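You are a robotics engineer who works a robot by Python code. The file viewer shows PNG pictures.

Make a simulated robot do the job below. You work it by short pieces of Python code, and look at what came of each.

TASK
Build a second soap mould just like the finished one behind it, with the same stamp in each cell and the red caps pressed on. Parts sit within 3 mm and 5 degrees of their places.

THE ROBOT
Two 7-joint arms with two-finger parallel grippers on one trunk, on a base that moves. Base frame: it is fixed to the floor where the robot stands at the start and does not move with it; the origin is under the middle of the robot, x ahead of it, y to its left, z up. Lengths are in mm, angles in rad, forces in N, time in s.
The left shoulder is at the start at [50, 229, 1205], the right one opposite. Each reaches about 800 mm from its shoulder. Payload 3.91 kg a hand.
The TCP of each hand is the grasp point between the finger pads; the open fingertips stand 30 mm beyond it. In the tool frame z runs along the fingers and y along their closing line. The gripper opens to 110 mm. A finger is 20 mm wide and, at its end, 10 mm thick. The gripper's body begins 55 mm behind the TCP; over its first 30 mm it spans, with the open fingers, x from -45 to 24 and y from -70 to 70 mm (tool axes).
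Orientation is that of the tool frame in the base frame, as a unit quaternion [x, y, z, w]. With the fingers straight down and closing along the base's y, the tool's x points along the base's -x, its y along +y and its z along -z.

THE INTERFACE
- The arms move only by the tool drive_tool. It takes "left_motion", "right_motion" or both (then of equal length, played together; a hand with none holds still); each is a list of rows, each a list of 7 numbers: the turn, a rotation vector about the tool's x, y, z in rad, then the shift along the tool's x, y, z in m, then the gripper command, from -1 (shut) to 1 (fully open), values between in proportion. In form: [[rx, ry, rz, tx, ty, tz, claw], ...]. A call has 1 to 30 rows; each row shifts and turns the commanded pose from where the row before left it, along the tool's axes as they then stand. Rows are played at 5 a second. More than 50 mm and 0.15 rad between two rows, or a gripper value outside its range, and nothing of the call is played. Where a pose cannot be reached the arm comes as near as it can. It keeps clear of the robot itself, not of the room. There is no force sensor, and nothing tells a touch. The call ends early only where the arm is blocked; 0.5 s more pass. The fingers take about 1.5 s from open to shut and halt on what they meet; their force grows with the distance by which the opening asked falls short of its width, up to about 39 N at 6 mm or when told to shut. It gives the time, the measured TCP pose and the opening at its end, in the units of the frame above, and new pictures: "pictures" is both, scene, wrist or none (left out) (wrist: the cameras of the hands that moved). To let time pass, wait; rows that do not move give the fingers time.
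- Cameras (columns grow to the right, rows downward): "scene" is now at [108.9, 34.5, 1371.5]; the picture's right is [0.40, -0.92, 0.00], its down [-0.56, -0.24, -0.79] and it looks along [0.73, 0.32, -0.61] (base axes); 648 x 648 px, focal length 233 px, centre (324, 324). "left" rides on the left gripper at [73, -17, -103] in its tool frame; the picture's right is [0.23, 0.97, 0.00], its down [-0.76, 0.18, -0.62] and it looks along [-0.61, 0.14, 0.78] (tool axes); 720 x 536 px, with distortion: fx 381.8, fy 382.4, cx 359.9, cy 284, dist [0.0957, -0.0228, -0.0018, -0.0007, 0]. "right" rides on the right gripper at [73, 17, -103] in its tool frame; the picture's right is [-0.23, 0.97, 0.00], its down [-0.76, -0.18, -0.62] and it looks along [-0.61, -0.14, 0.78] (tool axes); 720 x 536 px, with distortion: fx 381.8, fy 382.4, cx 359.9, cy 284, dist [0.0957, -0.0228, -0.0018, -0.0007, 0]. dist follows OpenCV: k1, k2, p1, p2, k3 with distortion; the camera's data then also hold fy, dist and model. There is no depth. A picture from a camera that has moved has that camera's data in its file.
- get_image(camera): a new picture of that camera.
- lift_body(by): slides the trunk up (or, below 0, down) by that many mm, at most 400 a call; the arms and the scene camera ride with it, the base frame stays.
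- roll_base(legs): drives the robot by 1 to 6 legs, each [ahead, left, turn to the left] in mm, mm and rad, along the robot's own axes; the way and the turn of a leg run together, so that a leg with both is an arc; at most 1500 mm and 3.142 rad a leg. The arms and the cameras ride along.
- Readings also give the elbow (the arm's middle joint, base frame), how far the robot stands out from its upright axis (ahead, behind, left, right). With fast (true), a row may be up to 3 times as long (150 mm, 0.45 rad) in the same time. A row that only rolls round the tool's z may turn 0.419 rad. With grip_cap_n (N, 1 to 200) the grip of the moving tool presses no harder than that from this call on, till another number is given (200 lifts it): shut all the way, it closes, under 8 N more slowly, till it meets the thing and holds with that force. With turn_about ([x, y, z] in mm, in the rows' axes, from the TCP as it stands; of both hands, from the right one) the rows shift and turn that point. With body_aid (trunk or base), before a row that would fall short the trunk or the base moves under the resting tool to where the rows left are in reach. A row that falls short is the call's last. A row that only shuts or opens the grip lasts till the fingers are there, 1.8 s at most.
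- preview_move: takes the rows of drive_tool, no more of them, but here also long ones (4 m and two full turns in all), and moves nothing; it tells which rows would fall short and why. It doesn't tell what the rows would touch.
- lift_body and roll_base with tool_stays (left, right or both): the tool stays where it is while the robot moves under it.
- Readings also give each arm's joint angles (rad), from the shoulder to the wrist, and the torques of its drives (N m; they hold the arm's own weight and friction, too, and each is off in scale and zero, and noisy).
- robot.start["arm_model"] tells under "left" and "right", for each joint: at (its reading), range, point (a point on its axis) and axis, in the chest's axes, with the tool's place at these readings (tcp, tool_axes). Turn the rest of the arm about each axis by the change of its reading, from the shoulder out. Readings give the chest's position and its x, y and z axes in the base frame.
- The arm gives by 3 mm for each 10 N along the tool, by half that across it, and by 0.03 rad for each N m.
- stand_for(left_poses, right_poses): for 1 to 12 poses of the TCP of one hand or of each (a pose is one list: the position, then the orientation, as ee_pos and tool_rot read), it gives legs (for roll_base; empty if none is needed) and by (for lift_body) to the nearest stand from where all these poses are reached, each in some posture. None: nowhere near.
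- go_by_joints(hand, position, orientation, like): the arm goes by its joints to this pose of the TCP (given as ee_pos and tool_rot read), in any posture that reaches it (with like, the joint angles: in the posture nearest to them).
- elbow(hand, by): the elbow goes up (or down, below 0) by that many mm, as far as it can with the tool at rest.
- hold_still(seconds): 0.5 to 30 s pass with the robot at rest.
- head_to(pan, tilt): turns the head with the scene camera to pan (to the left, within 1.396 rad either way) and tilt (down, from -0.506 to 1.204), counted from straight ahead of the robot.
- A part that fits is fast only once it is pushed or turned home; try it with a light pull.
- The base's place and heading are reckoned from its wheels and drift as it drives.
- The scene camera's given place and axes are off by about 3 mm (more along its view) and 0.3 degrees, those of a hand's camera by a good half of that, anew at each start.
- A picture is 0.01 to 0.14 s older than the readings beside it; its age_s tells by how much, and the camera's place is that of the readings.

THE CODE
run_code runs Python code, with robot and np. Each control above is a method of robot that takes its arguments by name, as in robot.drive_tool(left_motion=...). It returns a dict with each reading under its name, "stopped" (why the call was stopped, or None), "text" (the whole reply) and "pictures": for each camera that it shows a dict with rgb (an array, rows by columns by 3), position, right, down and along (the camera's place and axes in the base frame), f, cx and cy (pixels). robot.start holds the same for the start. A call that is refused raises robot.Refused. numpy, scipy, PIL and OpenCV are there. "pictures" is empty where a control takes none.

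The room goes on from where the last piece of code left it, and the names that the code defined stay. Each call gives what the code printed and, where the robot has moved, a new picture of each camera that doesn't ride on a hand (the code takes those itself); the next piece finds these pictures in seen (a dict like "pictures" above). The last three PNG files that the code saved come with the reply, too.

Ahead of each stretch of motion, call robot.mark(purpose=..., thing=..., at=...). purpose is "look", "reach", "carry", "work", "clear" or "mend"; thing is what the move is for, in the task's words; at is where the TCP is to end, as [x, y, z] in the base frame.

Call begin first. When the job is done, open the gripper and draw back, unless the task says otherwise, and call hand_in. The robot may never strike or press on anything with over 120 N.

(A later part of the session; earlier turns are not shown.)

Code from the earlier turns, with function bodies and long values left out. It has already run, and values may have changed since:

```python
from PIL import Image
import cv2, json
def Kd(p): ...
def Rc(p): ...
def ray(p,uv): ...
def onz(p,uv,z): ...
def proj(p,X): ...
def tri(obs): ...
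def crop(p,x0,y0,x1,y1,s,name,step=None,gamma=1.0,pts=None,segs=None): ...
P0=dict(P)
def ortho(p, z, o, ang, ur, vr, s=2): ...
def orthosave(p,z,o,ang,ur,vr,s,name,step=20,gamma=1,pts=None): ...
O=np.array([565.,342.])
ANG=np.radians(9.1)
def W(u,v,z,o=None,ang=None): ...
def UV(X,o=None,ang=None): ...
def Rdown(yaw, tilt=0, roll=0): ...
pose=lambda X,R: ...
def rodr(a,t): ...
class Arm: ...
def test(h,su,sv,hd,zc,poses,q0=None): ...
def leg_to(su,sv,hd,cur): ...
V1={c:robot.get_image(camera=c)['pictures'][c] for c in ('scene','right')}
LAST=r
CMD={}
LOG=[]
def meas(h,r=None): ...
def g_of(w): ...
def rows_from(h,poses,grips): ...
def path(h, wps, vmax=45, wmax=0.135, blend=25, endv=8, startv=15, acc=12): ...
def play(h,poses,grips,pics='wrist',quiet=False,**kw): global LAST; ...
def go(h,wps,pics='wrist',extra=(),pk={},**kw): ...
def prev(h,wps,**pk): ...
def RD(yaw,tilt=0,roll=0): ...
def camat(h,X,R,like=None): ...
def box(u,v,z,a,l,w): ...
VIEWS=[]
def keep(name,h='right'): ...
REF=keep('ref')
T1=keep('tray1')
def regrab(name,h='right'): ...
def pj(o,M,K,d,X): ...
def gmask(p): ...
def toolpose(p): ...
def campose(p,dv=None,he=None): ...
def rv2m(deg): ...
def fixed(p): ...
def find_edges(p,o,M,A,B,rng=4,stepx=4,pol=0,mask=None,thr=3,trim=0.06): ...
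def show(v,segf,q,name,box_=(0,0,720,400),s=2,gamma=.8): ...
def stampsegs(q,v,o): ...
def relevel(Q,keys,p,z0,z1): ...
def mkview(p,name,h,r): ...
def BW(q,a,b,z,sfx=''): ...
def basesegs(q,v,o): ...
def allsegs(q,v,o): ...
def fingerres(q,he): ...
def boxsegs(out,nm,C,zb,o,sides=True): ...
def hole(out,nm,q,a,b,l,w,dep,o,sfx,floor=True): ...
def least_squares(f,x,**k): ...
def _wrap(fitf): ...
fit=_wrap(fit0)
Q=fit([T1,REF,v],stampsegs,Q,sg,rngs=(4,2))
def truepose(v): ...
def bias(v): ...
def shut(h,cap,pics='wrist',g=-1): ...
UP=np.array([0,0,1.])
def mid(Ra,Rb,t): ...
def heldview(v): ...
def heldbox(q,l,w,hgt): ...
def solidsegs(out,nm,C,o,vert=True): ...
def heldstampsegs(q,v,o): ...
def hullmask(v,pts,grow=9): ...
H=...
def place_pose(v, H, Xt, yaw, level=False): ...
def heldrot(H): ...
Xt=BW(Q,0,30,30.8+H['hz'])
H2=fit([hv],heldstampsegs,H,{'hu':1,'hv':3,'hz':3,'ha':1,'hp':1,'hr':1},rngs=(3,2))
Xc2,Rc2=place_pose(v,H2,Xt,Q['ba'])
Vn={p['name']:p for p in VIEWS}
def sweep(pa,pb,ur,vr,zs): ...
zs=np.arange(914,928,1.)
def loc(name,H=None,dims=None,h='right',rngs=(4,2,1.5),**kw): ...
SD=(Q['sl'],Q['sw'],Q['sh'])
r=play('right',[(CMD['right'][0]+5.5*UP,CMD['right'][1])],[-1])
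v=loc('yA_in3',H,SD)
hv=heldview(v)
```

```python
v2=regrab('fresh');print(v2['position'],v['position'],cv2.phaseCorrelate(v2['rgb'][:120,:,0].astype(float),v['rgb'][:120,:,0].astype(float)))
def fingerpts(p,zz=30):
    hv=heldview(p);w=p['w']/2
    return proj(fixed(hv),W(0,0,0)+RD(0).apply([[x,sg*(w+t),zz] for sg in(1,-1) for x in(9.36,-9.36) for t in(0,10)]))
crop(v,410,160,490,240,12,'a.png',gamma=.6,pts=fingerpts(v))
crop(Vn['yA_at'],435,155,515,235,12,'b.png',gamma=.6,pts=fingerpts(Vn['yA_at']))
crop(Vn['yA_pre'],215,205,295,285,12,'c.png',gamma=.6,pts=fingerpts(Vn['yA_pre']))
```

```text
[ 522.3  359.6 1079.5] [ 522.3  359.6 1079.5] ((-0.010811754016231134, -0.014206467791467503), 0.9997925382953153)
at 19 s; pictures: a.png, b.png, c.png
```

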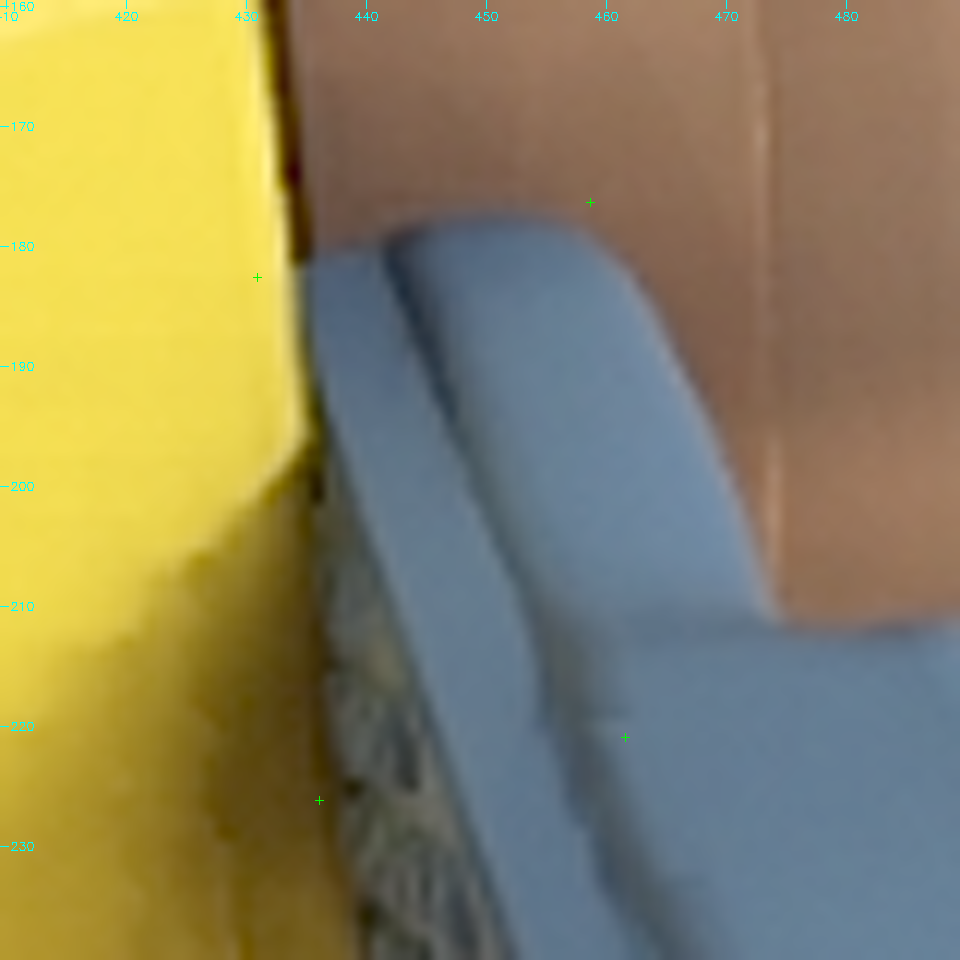

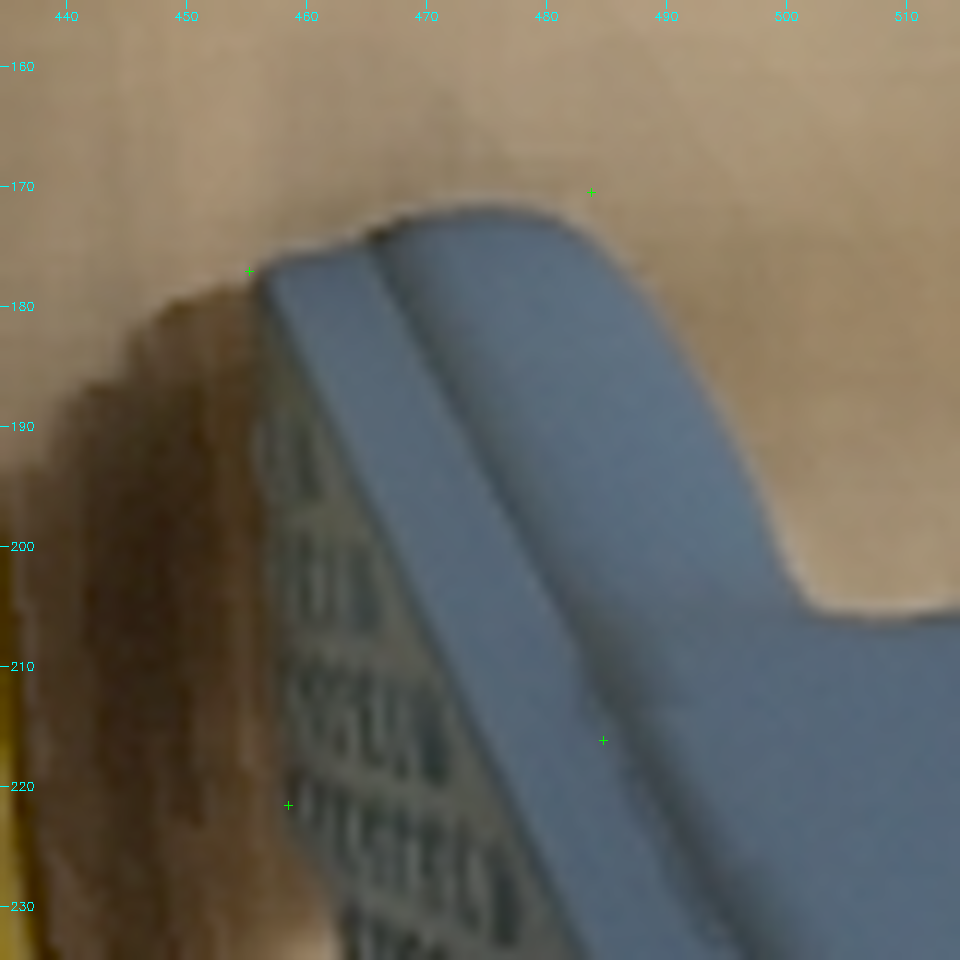

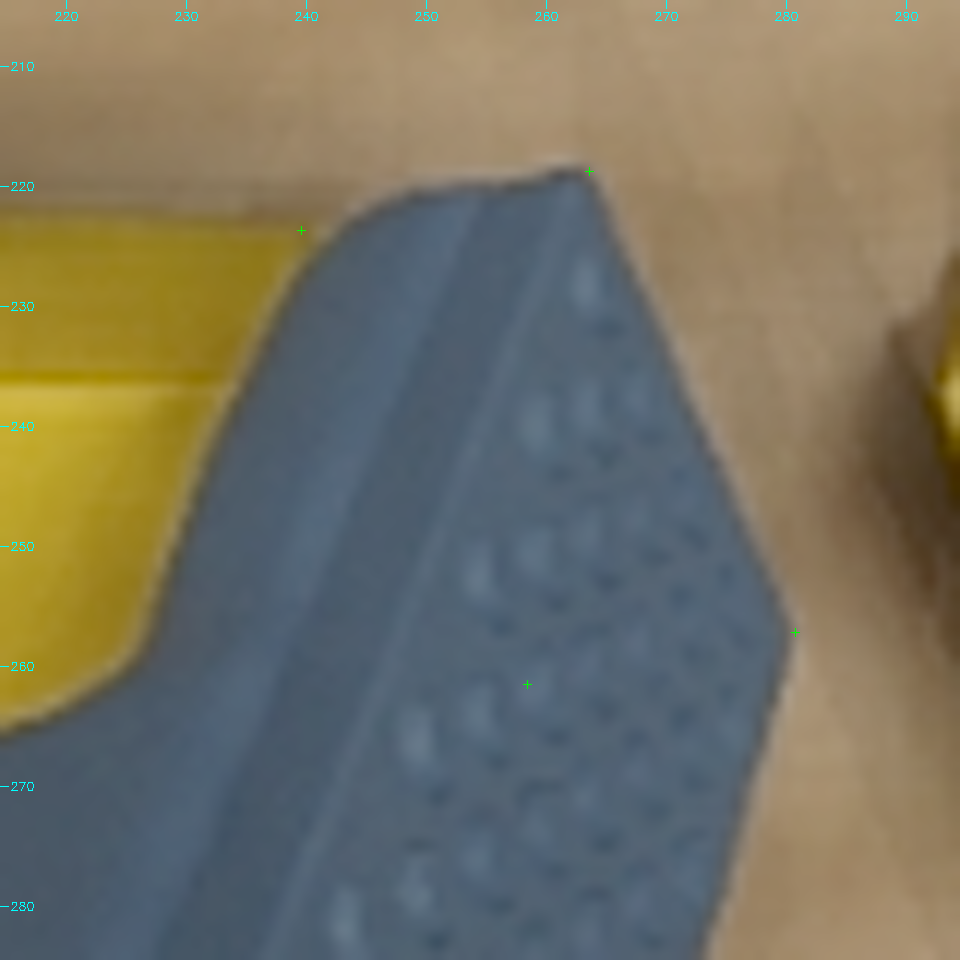

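```python
robot.mark(purpose='clear',thing='yellow stamp',at=(CMD['right'][0]+60*UP).tolist())
r=play('right',[(CMD['right'][0]+1*UP,CMD['right'][1])]*3,[g_of(66)]*3)
v=loc('yA_rel',H,SD);hv=heldview(v)
print('TCP rel. pocket',UV(truepose(v)[0])-UV(BW(Q,0,30,0)),'bias',UV(W(0,0,0)+bias(v)[0]),r['right_joint torques'])
crop(v,200,90,520,320,4,'a.png',gamma=.7)
```

```text
t=20.0 rows=3 uvz [ -7.36  32.47 974.9 ] err uvz [-1.81 -0.11 -0.02] rot err deg [ 0.35 -0.06  0.19] w 65.9 q [ 1.53  1.11 -1.67  1.99 -1.64  1.46 -1.64] elbow [ 290.   -3. 1205.] chest z 1210.1
bu=-6.55±0.00
   yA_rel 911 med 0.19 dv [ 0.42 -0.5  -0.9  -0.06 -0.1  -0.03]
TCP rel. pocket [-0.33  0.98 33.13] bias [-1.48  0.13  0.27] [8.27, -1.61, 5.1, 1.48, 0.06, 0.6, 0.04]
at 20 s; pictures: scene, a.png
```

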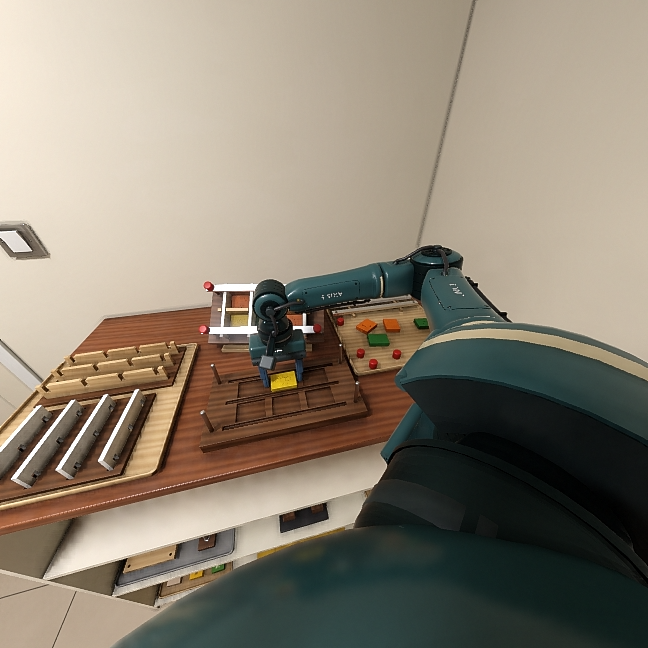

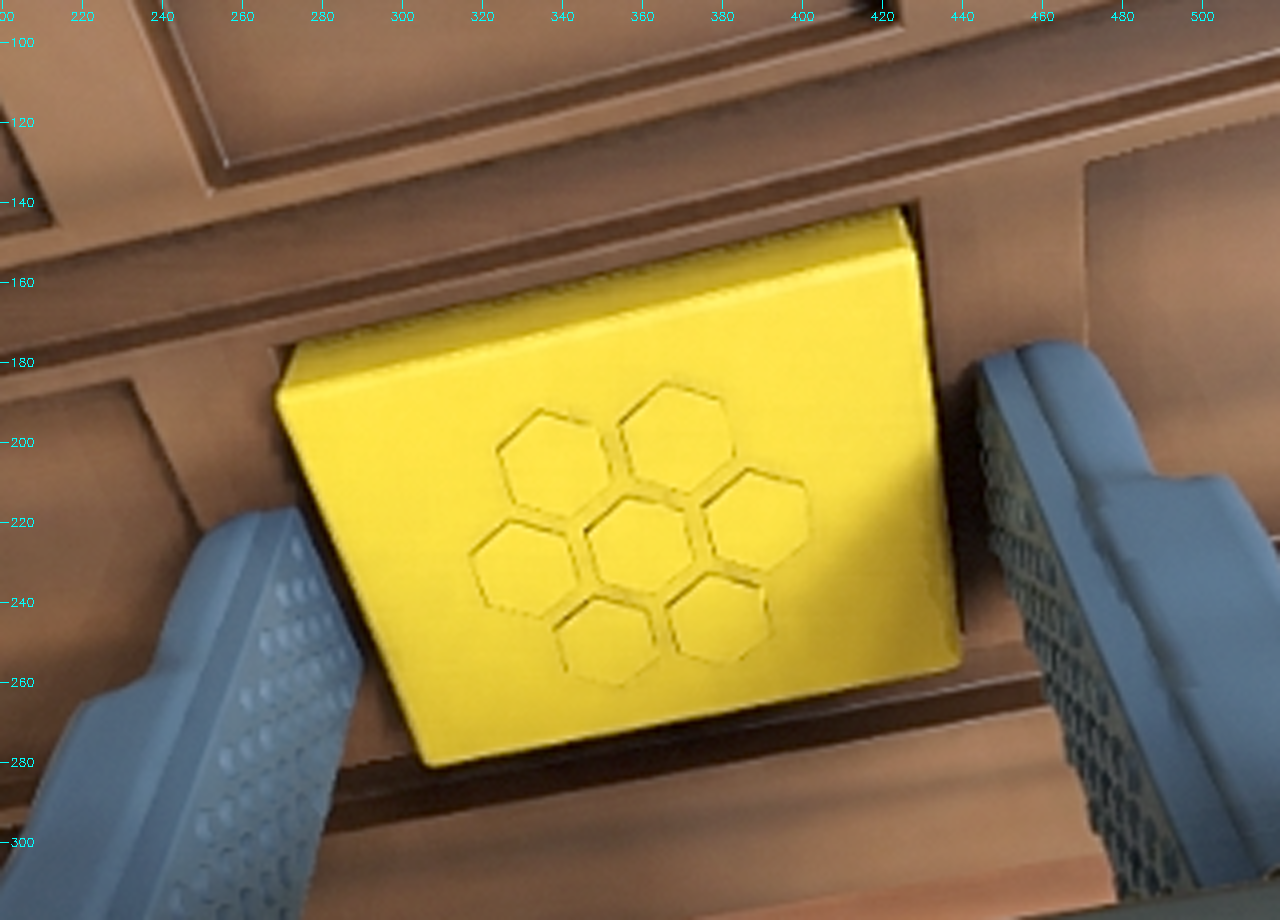

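```python
def placedsegs(q,v,o):
    out={};C=heldbox(q,q['sl'],q['sw'],q['sh'])
    for i in range(4): out['t%d'%i]=(C[i],C[(i+1)%4])
    return out
def check_stamp(v,i,j):
    p=dict(v);p.pop('xmask',None);X,R=truepose(v);p['tp']=(X,R);p['dv']=np.zeros(6);p['sv']=(1e-3,1e-4)
    c=UV(BW(Q,i*74,j*30,7))
    h=fit([p],placedsegs,{**Q,'hu':c[0],'hv':c[1],'hz':c[2],'ha':Q['ba'],'hp':0,'hr':0},{'hu':2,'hv':2,'hz':3,'ha':2,'hp':3,'hr':3},rngs=(5,3,2),verbose=False)
    print('placed off',np.array([h['hu'],h['hv'],h['hz']])-c+[0,0,7],'a,p,r',np.array([h['ha']-Q['ba'],h['hp'],h['hr']]));return h
h=check_stamp(v,0,1)
a=orthosave(fixed(T1),931,O,ANG,(400,540),(10,240),4,None,step=10);b=orthosave(fixed(Vn['yA_pre']),931,O,ANG,(400,540),(10,240),4,None,step=10)
Image.fromarray(np.hstack([a,b])).save('a.png')
```

```text
placed off [ 0.09 -0.06  7.69] a,p,r [0.49 0.41 0.29]
at 20 s; pictures: a.png
```

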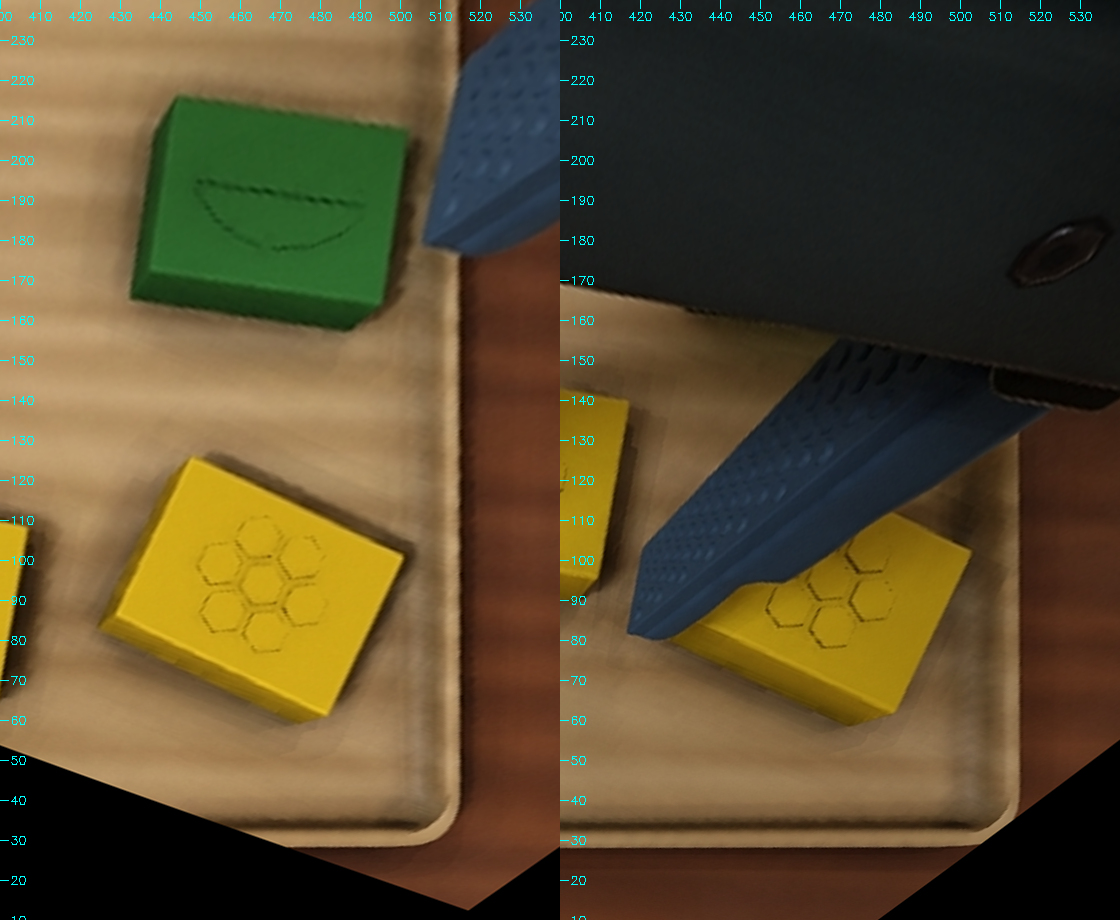

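```python
TIP=33.2
def colmask(v,c):
    hsv=cv2.cvtColor(v['rgb'],cv2.COLOR_RGB2HSV);h_,s_,v_=[hsv[...,i].astype(int) for i in range(3)]
    return {'g':(h_>45)&(h_<80)&(s_>80),'y':(h_>20)&(h_<34)&(s_>165),'o':(h_>7)&(h_<18)&(s_>185)&(v_>110),'r':((h_<5)|(h_>172))&(s_>150)}[c]
def stamp_pre(k,yaw,wopen,via):
    Rg=RD(yaw);Xg=W(Q[k+'u'],Q[k+'v'],Q['szt']+24.2)
    X0,Ra=CMD['right'];wps=[(X0+45*UP,Ra,None)]
    for (u,vv,z,t) in via: wps.append((W(u,vv,z),mid(Ra,Rg,t),None))
    wps[-1]=(wps[-1][0],wps[-1][1],g_of(wopen))
    wps+=[(Xg+55*UP,Rg,g_of(wopen)),(Xg+22*UP,Rg,None,20)]
    robot.mark(purpose='reach',thing={'g':'green','y':'yellow','o':'orange'}[k[0]]+' stamp',at=Xg.tolist())
    r=go('right',wps,pk=dict(blend=35))
    v=keep(k+'_pre');v['stamps']=[k];v['sv']=(.8,.1)
    q=fit([v],stampsegs,Q,{k+'u':2,k+'v':2,k+'a':2},rngs=(8,4,2))
    print('shift',[round(q[k+s]-Q[k+s],2) for s in 'uva'],'bias',UV(W(0,0,0)+bias(v)[0]),np.degrees(bias(v)[1].as_rotvec()))
    show(v,stampsegs,q,'a.png');return v,q
v,q=stamp_pre('gA',Q['gAa'],70,[(70,45,1050,.3),(210,100,1050,.8)])
```

```text
t=22.8 rows=12 uvz [282.62 141.38 981.4 ] err uvz [ 0.11 -0.4  -1.08] rot err deg [ 0.35  0.11 -0.28] w 69.9 q [ 1.47  1.7  -1.59  1.63 -1.56  1.45 -2.38] elbow [ 425. -122. 1206.] chest z 1207.1
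gAu=281.41±0.75 gAv=142.10±0.75 gAa=-11.06±0.19
   gA_pre 147 med 0.14 dv [-0.02 -0.18  0.98 -0.    0.   -0.  ]
shift [np.float64(-1.1), np.float64(0.31), np.float64(0.06)] bias [ 0.49 -0.37  0.59] [ 0.26  0.04 -0.23]
at 23 s; pictures: scene, a.png
```

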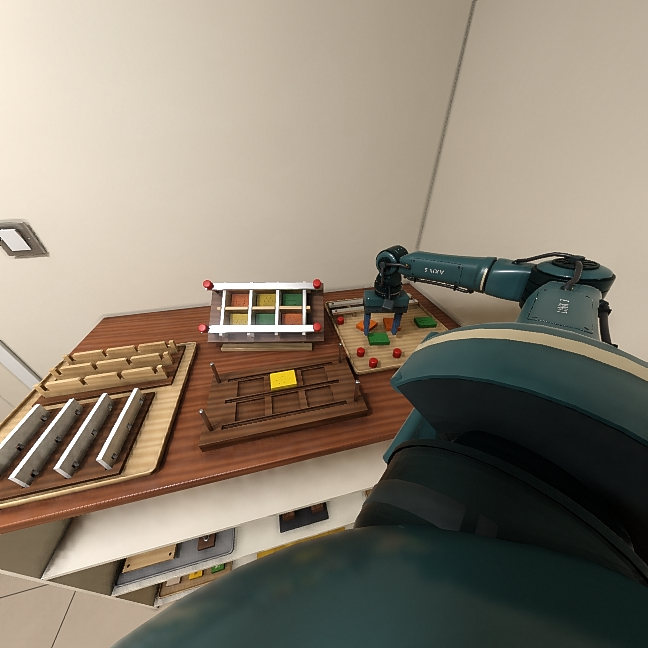

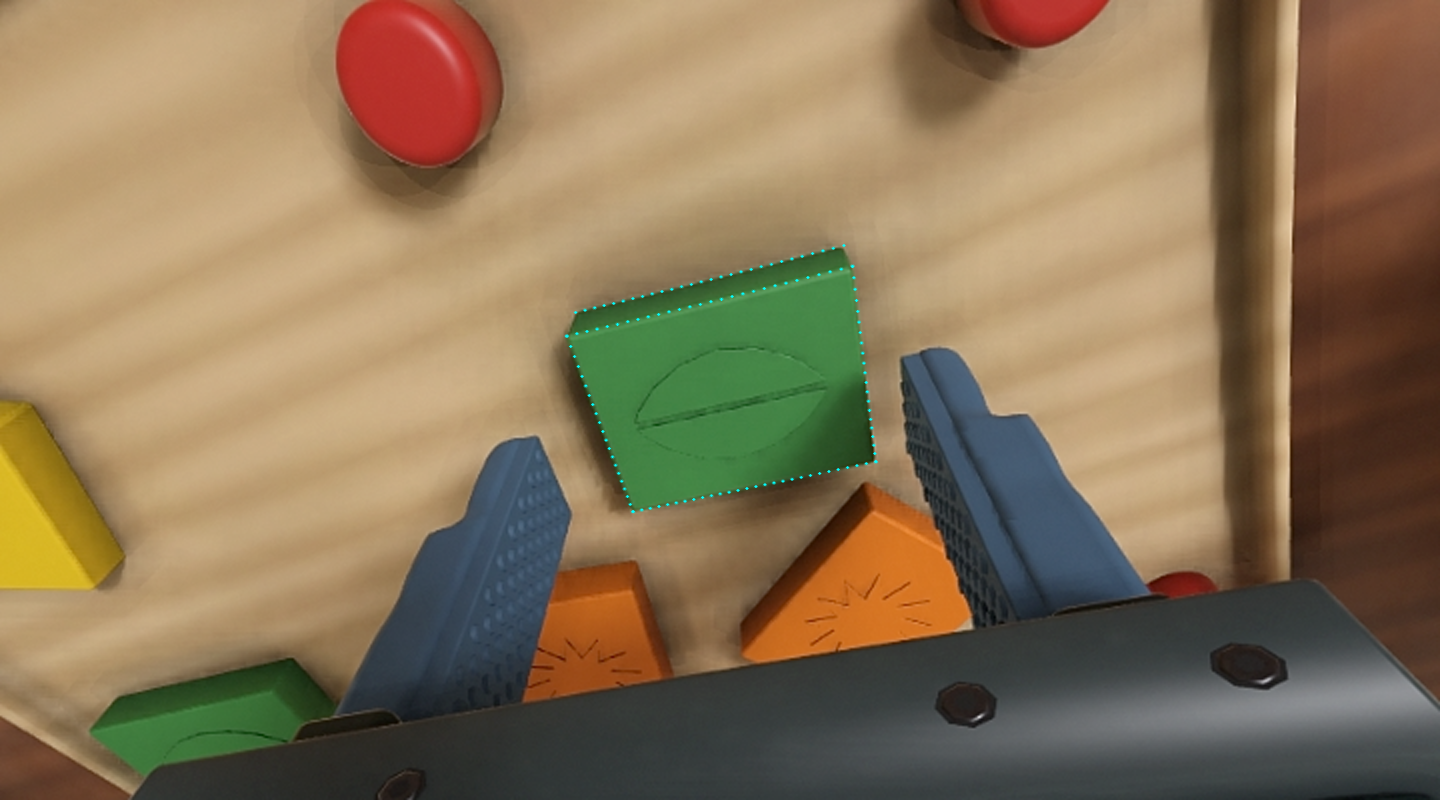

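```python
def keep(name,h='right'):
    p=regrab(name,h);p['first']=LAST['pictures'].get(h);VIEWS.append(p);return p
NAME={'g':'green stamp','y':'yellow stamp','o':'orange stamp'}
def stamp_carry(k,v,q,dyaw,i,j,via,full):
    # dyaw: tool yaw minus stamp angle
    dX,dR=bias(v);Rg=dR.inv()*RD(q[k+'a']+dyaw);Xg=W(q[k+'u'],q[k+'v'],Q['szt']+24.2)-dX
    go('right',[(Xg+10*UP,Rg,None,12),(Xg,Rg,None,8)],pics='none',pk=dict(blend=4,startv=10,endv=5))
    r=shut('right',20,'none');wd=Q['sl'] if dyaw%180==0 else Q['sw']
    assert wd-3<r['right_width']<wd+1
    Xp=BW(Q,i*74,j*30,0);Rp=RD(Q['ba']+dyaw);X0,Ra=CMD['right']
    robot.mark(purpose='carry',thing=NAME[k[0]],at=(Xp+34*UP).tolist())
    wps=[(X0+45*UP,Ra,None)]+[(W(u,vv,z),mid(Ra,Rp,t),None) for u,vv,z,t in via]+[(Xp+80*UP,Rp,None),(Xp+45*UP,Rp,None,14)]
    go('right',wps,pk=dict(blend=35,endv=5))
    v=keep(k+'_hov');hv=heldview(v)
    H=fit([hv],heldstampsegs,{**Q,'hu':0,'hv':0,'hz':-24.2,'ha':-dyaw,'hp':0,'hr':0},{'hu':1,'hv':3,'hz':3,'ha':1,'hp':1,'hr':1},rngs=(6,3,2))
    v['base']='';v['sv']=(1.5,.15);v['full']=full;v['xmask']=hullmask(hv,heldbox(H,*SD))
    for a,b in full: v['xmask']|=hullmask(v,np.array([BW(Q,a*74+x*29,b*30+y*22,z) for x in(-1,1) for y in(-1,1) for z in(0,8)]),5)
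    fit([v],basesegs,Q,{'bu':.001},rngs=(6,3,2,1.5))
    print('bias',UV(W(0,0,0)+bias(v)[0]),np.degrees(bias(v)[1].as_rotvec()),'settle',cv2.phaseCorrelate(v['rgb'][:120,:,0].astype(float),v['first']['rgb'][:120,:,0].astype(float))[0])
    show(v,basesegs,Q,'a.png');show(hv,heldstampsegs,H,'b.png',(240,100,480,330),3)
    return v,H
FULL=[(0,1)]
v,H=stamp_carry('gA',v,q,0,1,1,[(215,95,1052,.4),(115,45,1055,.9)],FULL)
```

```text
t=23.9 rows=3 uvz [279.83 142.33 959.1 ] err uvz [-1.09 -0.13 -0.79] rot err deg [ 0.03 -0.07  0.01] w 69.9 q [ 1.43  1.68 -1.62  1.62 -1.57  1.38 -2.38] elbow [ 421. -116. 1209.] chest z 1207.1
t=25.0 rows=1 uvz [280.38 141.33 960.1 ] err uvz [-0.54 -1.13  0.21] rot err deg [-0.2   0.04  0.01] w 57.3 q [ 1.43  1.68 -1.62  1.62 -1.57  1.39 -2.38] elbow [ 420. -117. 1207.] chest z 1207.1
t=27.9 rows=12 uvz [ 66.89  31.92 987.7 ] err uvz [-0.42 -0.17  0.64] rot err deg [ 0.03 -0.34 -0.09] w 57.3 q [ 1.36  1.37 -1.45  2.12 -1.66  1.52 -1.77] elbow [ 356.  -47. 1199.] chest z 1208.5
hu=0.25±0.11 hv=-0.63±0.13 hz=-25.40±0.30 ha=-0.19±0.25 hp=0.52±0.28 hr=0.05±0.55
   held 130 med 0.09 dv [ 0.  0.  0. -0.  0.  0.]
bu=-6.55±0.00
   gA_hov 552 med 0.24 dv [ 0.07 -0.06 -0.87 -0.02 -0.06  0.  ]
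bias [ 0.49 -0.23 -0.14] [ 0.01 -0.36 -0.11] settle (-0.016942262959162235, -0.013123046401531724)
at 28 s; pictures: scene, a.png, b.png
```

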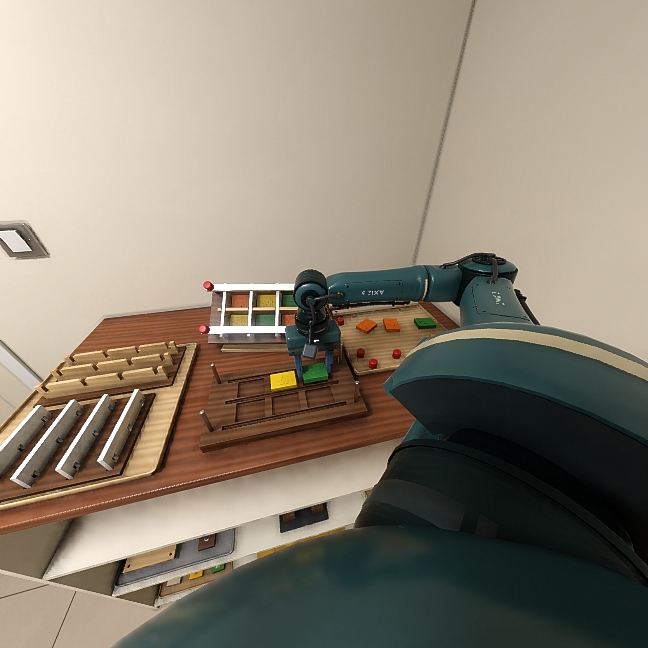

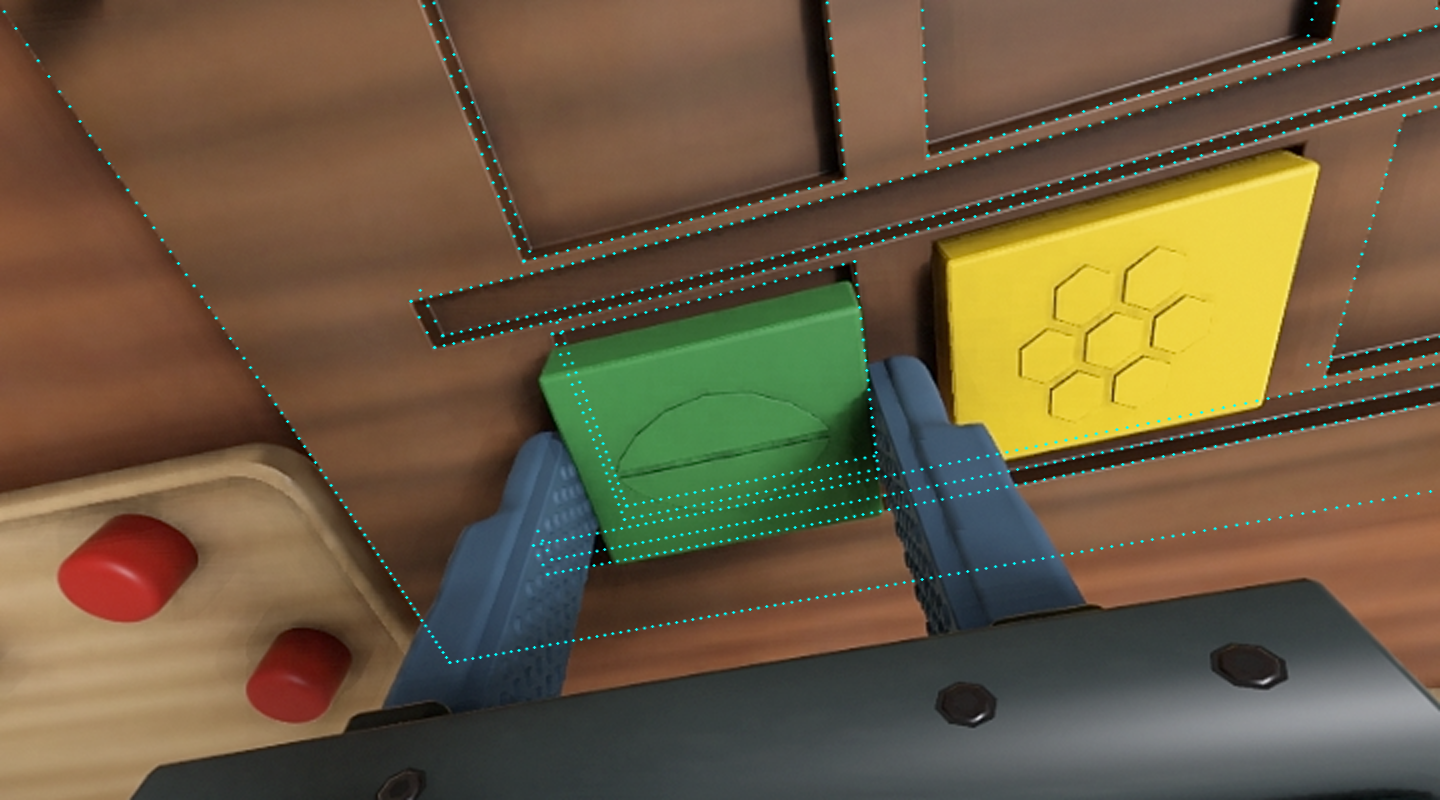

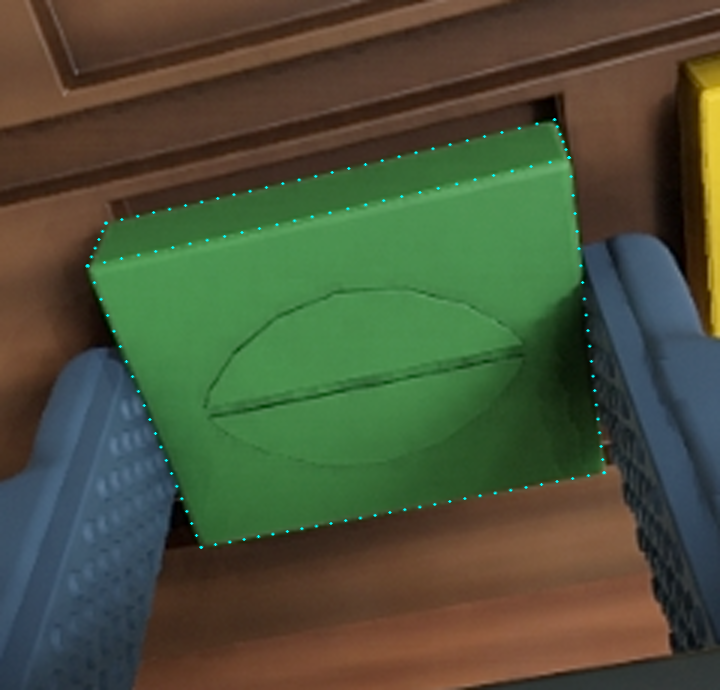

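```python
def occl(v,full):
    m=np.zeros(v['rgb'].shape[:2],np.uint8)
    for a,b in full: m|=hullmask(v,np.array([BW(Q,a*74+x*29,b*30+y*22,z) for x in(-1,1) for y in(-1,1) for z in(0,8)]),5)
    return m
def stamp_place(k,v,H,i,j,wd):
    Xt=BW(Q,i*74,j*30,max(34.0+H['hz'],8.0));Xc,Rc_=place_pose(v,H,Xt,Q['ba']);print('corr',UV(Xc)-UV(CMD['right'][0]))
    go('right',[(Xc+7*UP,Rc_,None,6),(Xc,Rc_,None,5)],pk=dict(blend=2,startv=5,endv=3),pics='none')
    v=keep(k+'_in');v['base']='';v['sv']=(1.5,.15);v['full']=list(FULL);hv=heldview(v)
    H2=fit([hv],heldstampsegs,H,{'hv':3,'hu':3,'hz':3,'hp':2,'hr':2},rngs=(3,2),verbose=False)
    v['xmask']=hullmask(hv,heldbox(H,*SD))|occl(v,FULL);fit([v],basesegs,Q,{'bu':.001},rngs=(5,2,1.5))
    X,R=truepose(v);top=X+(R*RD(0).inv()).apply(W(H2['hu'],H2['hv'],H2['hz'])-W(0,0,0));off=UV(top)-UV(BW(Q,i*74,j*30,0));print('top centre rel. pocket',off,'slip',[round(H2[s]-H[s],2) for s in('hu','hv','hz','hp','hr')])
    crop(v,200,90,520,320,3,'b.png',gamma=.7)
    assert off[2]<11 and max(abs(off[:2]))<1.4
    robot.mark(purpose='clear',thing=NAME[k[0]],at=(Xc+45*UP).tolist())
    play('right',[CMD['right']],[g_of(wd+6)],'none')
    v=keep(k+'_rel');v['base']='';v['sv']=(1.5,.15);FULL.append((i,j));v['full']=list(FULL);v['xmask']=occl(v,FULL);fit([v],basesegs,Q,{'bu':.001},rngs=(5,2,1.5),verbose=False)
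    check_stamp(v,i,j);crop(v,200,90,520,320,3,'c.png',gamma=.7)
stamp_place('gA',v,H,1,1,Q['sl'])
```

```text
corr [ -0.74   0.86 -10.86]
t=29.0 rows=3 uvz [ 66.19  33.25 977.2 ] err uvz [-0.37  0.29  1.01] rot err deg [-0.14 -0.02 -0.16] w 57.3 q [ 1.34  1.36 -1.46  2.09 -1.67  1.5  -1.78] elbow [ 358.  -46. 1193.] chest z 1208.4
bu=-6.55±0.00
   gA_in 524 med 0.24 dv [-0.02 -0.57 -0.35  0.19 -0.18  0.09]
top centre rel. pocket [-0.53  0.77 10.22] slip [np.float64(0.03), np.float64(-0.05), np.float64(0.18), np.float64(0.26), np.float64(0.31)]
t=29.5 rows=1 uvz [ 65.98  33.18 977.2 ] err uvz [-0.58  0.22  1.01] rot err deg [-0.25 -0.03 -0.16] w 63.8 q [ 1.34  1.35 -1.46  2.09 -1.67  1.5  -1.78] elbow [ 358.  -46. 1193.] chest z 1208.5
placed off [-0.67  0.77  7.64] a,p,r [0.24 0.4  0.55]
at 30 s; pictures: scene, b.png, c.png
```

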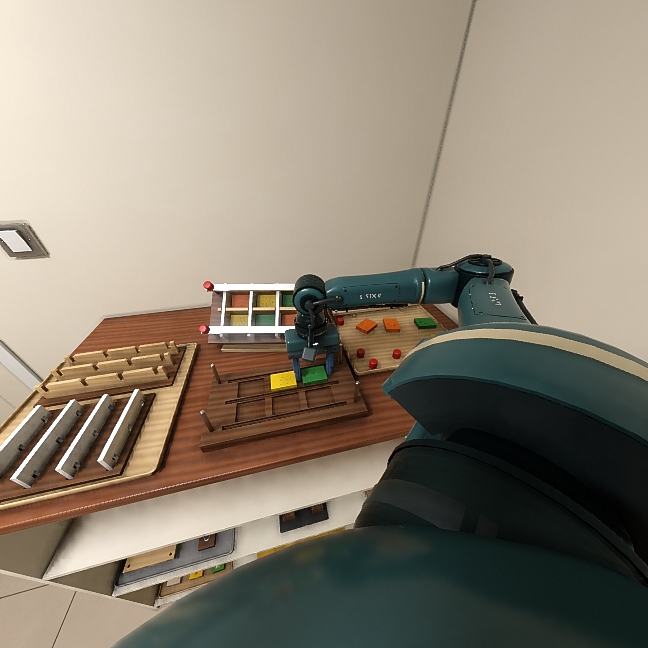

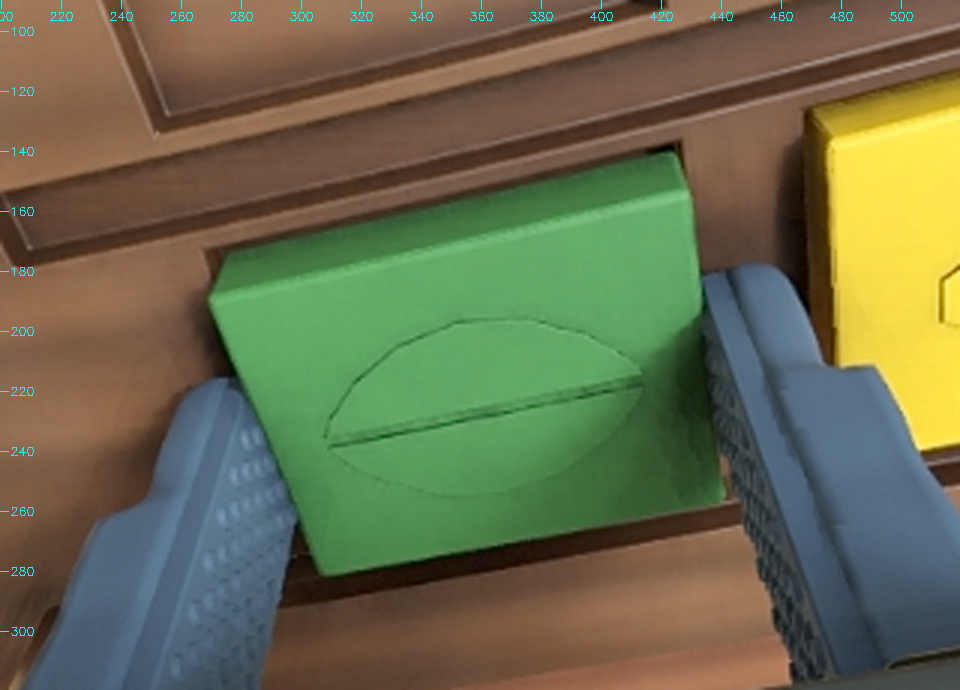

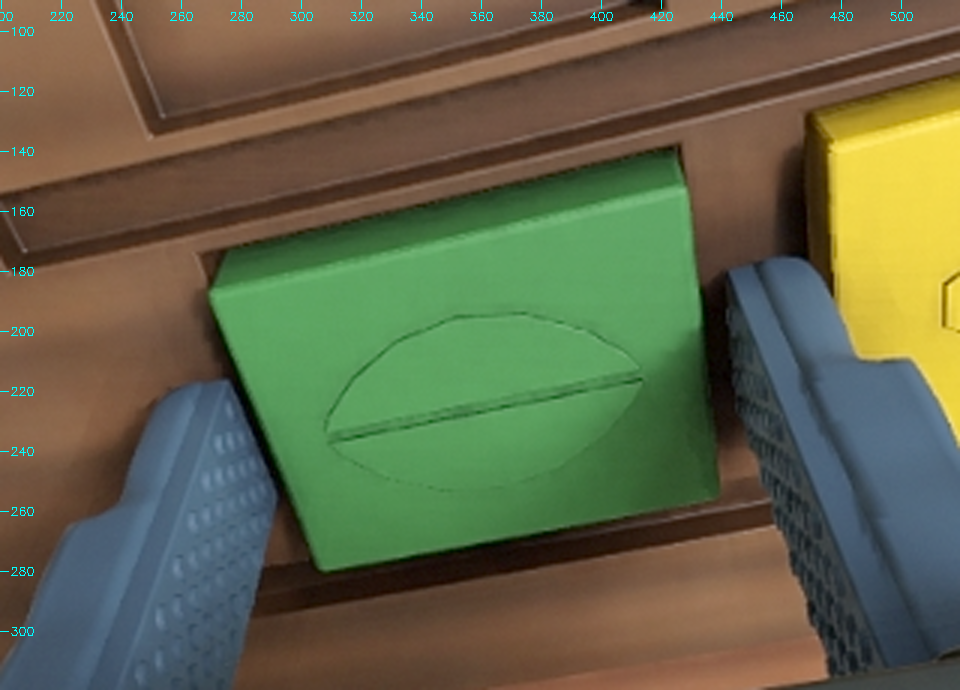

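```python
v,q=stamp_pre('oA',Q['oAa']-90,56,[(125,55,1055,.25),(235,135,1052,.7)])
```

```text
t=32.3 rows=12 uvz [272.12 215.58 981.2 ] err uvz [-2.59  0.71 -1.28] rot err deg [ 0.16 -0.2   0.25] w 56.7 q [ 1.27  1.46 -1.36  1.26 -1.58  1.48 -1.73] elbow [ 379.  -68. 1196.] chest z 1209.6
oAu=275.72±0.75 oAv=213.96±0.75 oAa=33.42±0.20
   oA_pre 137 med 0.10 dv [ 0.12  0.18  1.36 -0.01  0.    0.  ]
shift [np.float64(1.01), np.float64(-0.9), np.float64(-0.05)] bias [-2.24  1.12  0.69] [ 0.09 -0.2   0.23]
at 32 s; pictures: scene, a.png
```

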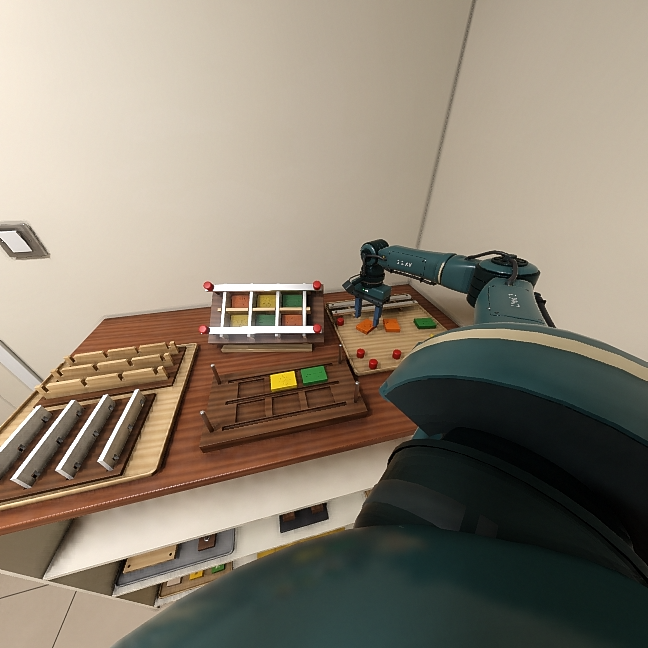

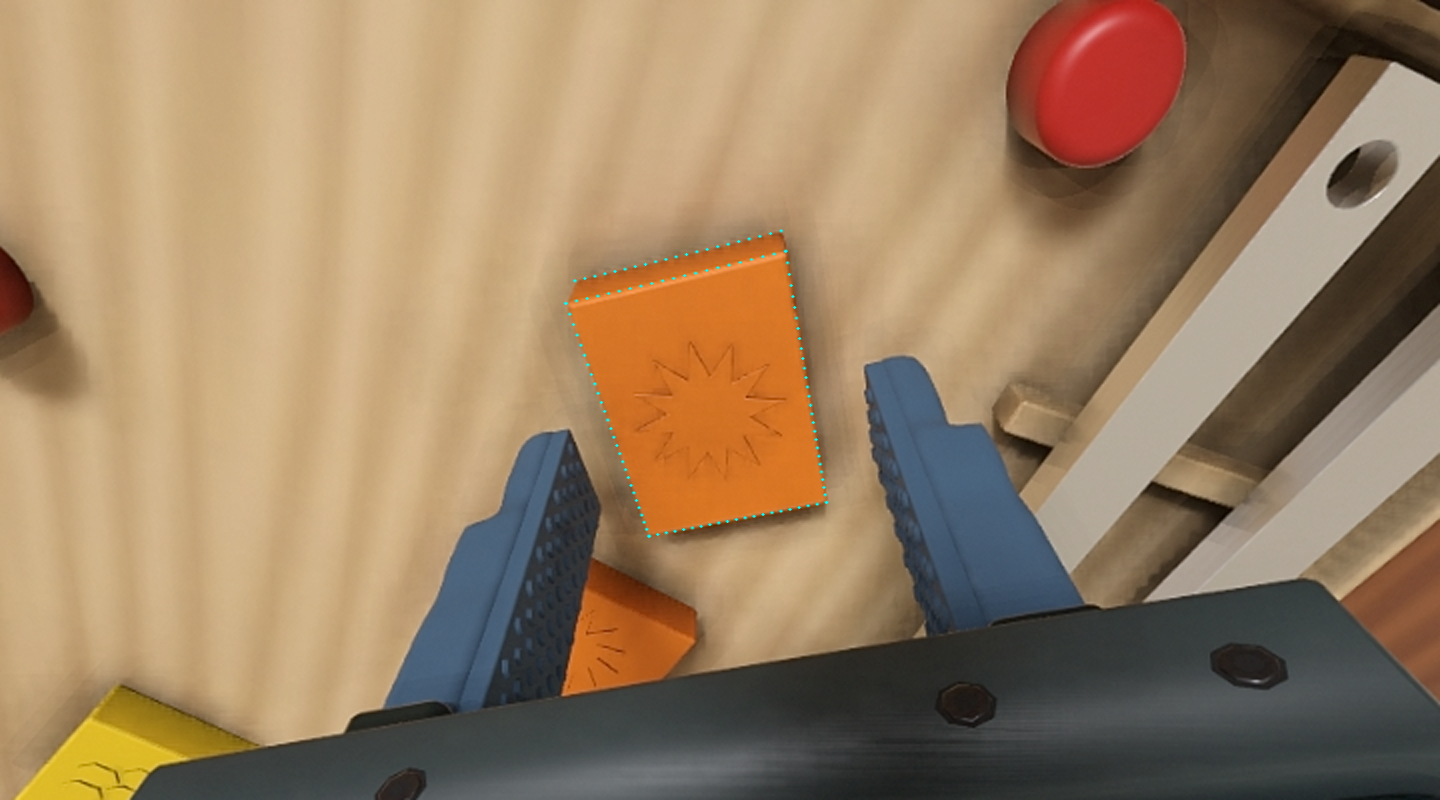

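```python
v,H=stamp_carry('oA',v,q,-90,-1,1,[(235,125,1052,.3),(100,40,1055,.7)],FULL)
```

```text
t=33.3 rows=3 uvz [274.65 213.04 960.8 ] err uvz [-3.31  0.2   1.01] rot err deg [ 0.11 -0.45  0.06] w 56.7 q [ 1.23  1.46 -1.38  1.25 -1.56  1.42 -1.73] elbow [ 380.  -69. 1194.] chest z 1209.6
t=34.4 rows=1 uvz [274.54 212.96 960.9 ] err uvz [-3.42  0.12  1.11] rot err deg [ 0.11 -0.45  0.06] w 43.4 q [ 1.23  1.46 -1.38  1.25 -1.56  1.42 -1.73] elbow [ 380.  -69. 1194.] chest z 1209.6
t=38.0 rows=16 uvz [-81.39  33.7  987.6 ] err uvz [-0.7   2.32  0.54] rot err deg [ 0.25 -0.06  0.12] w 43.4 q [ 1.33  0.86 -1.36  1.83 -1.72  1.63 -0.01] elbow [ 217.   10. 1164.] chest z 1209.7
hu=0.27±0.10 hv=-0.55±0.12 hz=-25.76±0.30 ha=89.59±0.21 hp=0.06±0.27 hr=-0.37±0.54
   held 115 med 0.11 dv [0. 0. 0. 0. 0. 0.]
bu=-6.55±0.00
   oA_hov 249 med 0.32 dv [ 0.45  1.57 -0.45 -0.03  0.04  0.01]
bias [-1.66  3.48  0.35] [ 0.26 -0.08  0.13] settle (0.004941531254189613, -0.004295751613213383)
at 38 s; pictures: scene, a.png, b.png
```

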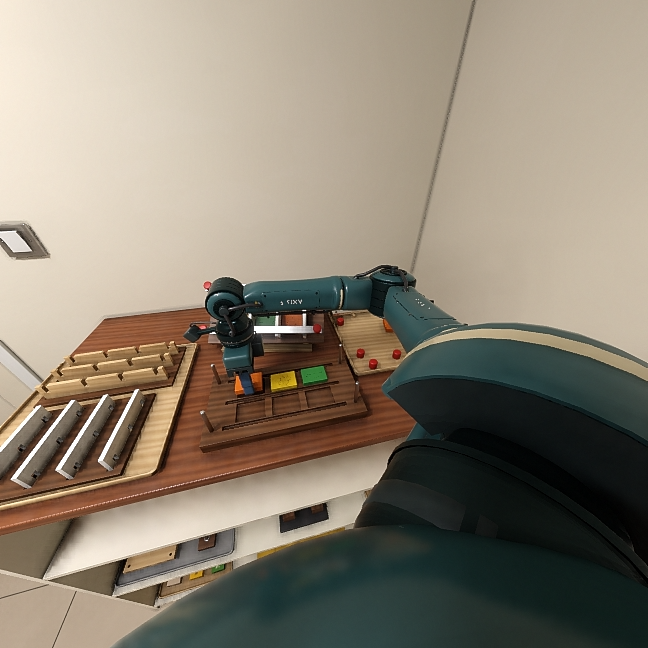

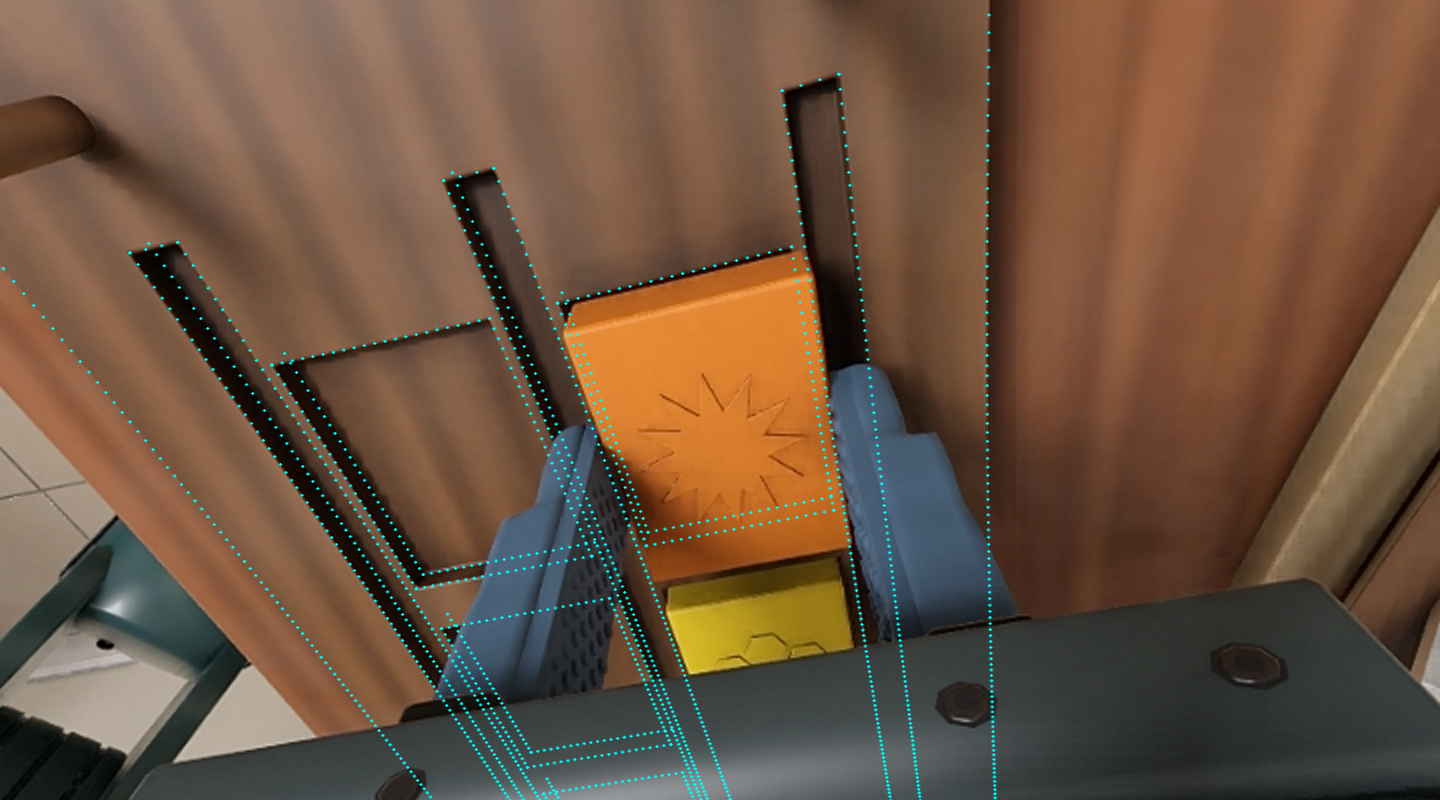

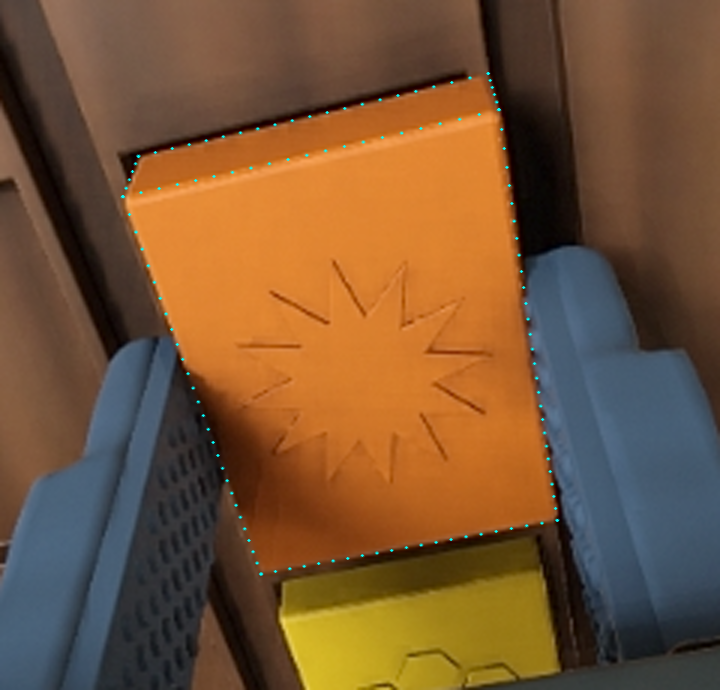

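```python
def stamp_place(k,v,H,i,j,wd,adj=(0,-0.3)):
    Xt=BW(Q,i*74+adj[0],j*30+adj[1],max(33.6+H['hz'],8.0));Xc,Rc_=place_pose(v,H,Xt,Q['ba']);print('corr',UV(Xc)-UV(CMD['right'][0]))
    play('right',[(Xc+z*UP,Rc_) for z in(8.5,6,2.5,0)],[-1]*4,pics='none')
    v=keep(k+'_in');v['base']='';v['sv']=(1.5,.15);v['full']=list(FULL);hv=heldview(v)
    H2=fit([hv],heldstampsegs,H,{'hv':3,'hu':3,'hz':3,'hp':2,'hr':2},rngs=(3,2),verbose=False)
    v['xmask']=hullmask(hv,heldbox(H,*SD))|occl(v,FULL);fit([v],basesegs,Q,{'bu':.001},rngs=(6,3,2,1.5))
    X,R=truepose(v);top=X+(R*RD(0).inv()).apply(W(H2['hu'],H2['hv'],H2['hz'])-W(0,0,0));off=UV(top)-UV(BW(Q,i*74,j*30,0));print('top centre rel. pocket',off,'slip',np.array([H2[s]-H[s] for s in('hu','hv','hz','hp','hr')]))
    crop(v,200,90,520,320,3,'b.png',gamma=.7)
    assert off[2]<11.5 and max(abs(off[:2]))<1.5
    robot.mark(purpose='clear',thing=NAME[k[0]],at=(Xc+45*UP).tolist())
    play('right',[CMD['right']],[g_of(wd+6)],'none')
    v=keep(k+'_rel');v['base']='';v['sv']=(1.5,.15);FULL.append((i,j));v['full']=list(FULL);v['xmask']=occl(v,FULL);fit([v],basesegs,Q,{'bu':.001},rngs=(5,2,1.5),verbose=False)
    check_stamp(v,i,j);crop(v,200,90,520,320,3,'c.png',gamma=.7)
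stamp_place('oA',v,H,-1,1,Q['sw'],adj=(0,-0.2))
```

```text
corr [  2.21  -3.4  -11.59]
t=39.1 rows=4 uvz [-79.77  29.29 976.5 ] err uvz [-1.29  1.31  1.03] rot err deg [ 0.04 -0.34 -0.16] w 43.4 q [ 1.31  0.86 -1.37  1.84 -1.74  1.62  0.  ] elbow [ 218.   14. 1158.] chest z 1209.7
bu=-6.55±0.00
   oA_in 194 med 0.32 dv [-0.09  1.86  0.52  0.04 -0.23 -0.08]
top centre rel. pocket [-0.25 -1.72  9.58] slip [ 0.1   0.39 -0.82  0.75 -0.39]
Traceback (most recent call last):
  File "code39", line 15, in <module>
    stamp_place('oA',v,H,-1,1,Q['sw'],adj=(0,-0.2))
    ~~~~~~~~~~~^^^^^^^^^^^^^^^^^^^^^^^^^^^^^^^^^^^^
  File "code39", line 10, in stamp_place
    assert off[2]<11.5 and max(abs(off[:2]))<1.5
           ^^^^^^^^^^^^^^^^^^^^^^^^^^^^^^^^^^^^^
AssertionError
at 39 s; pictures: scene, b.png
```

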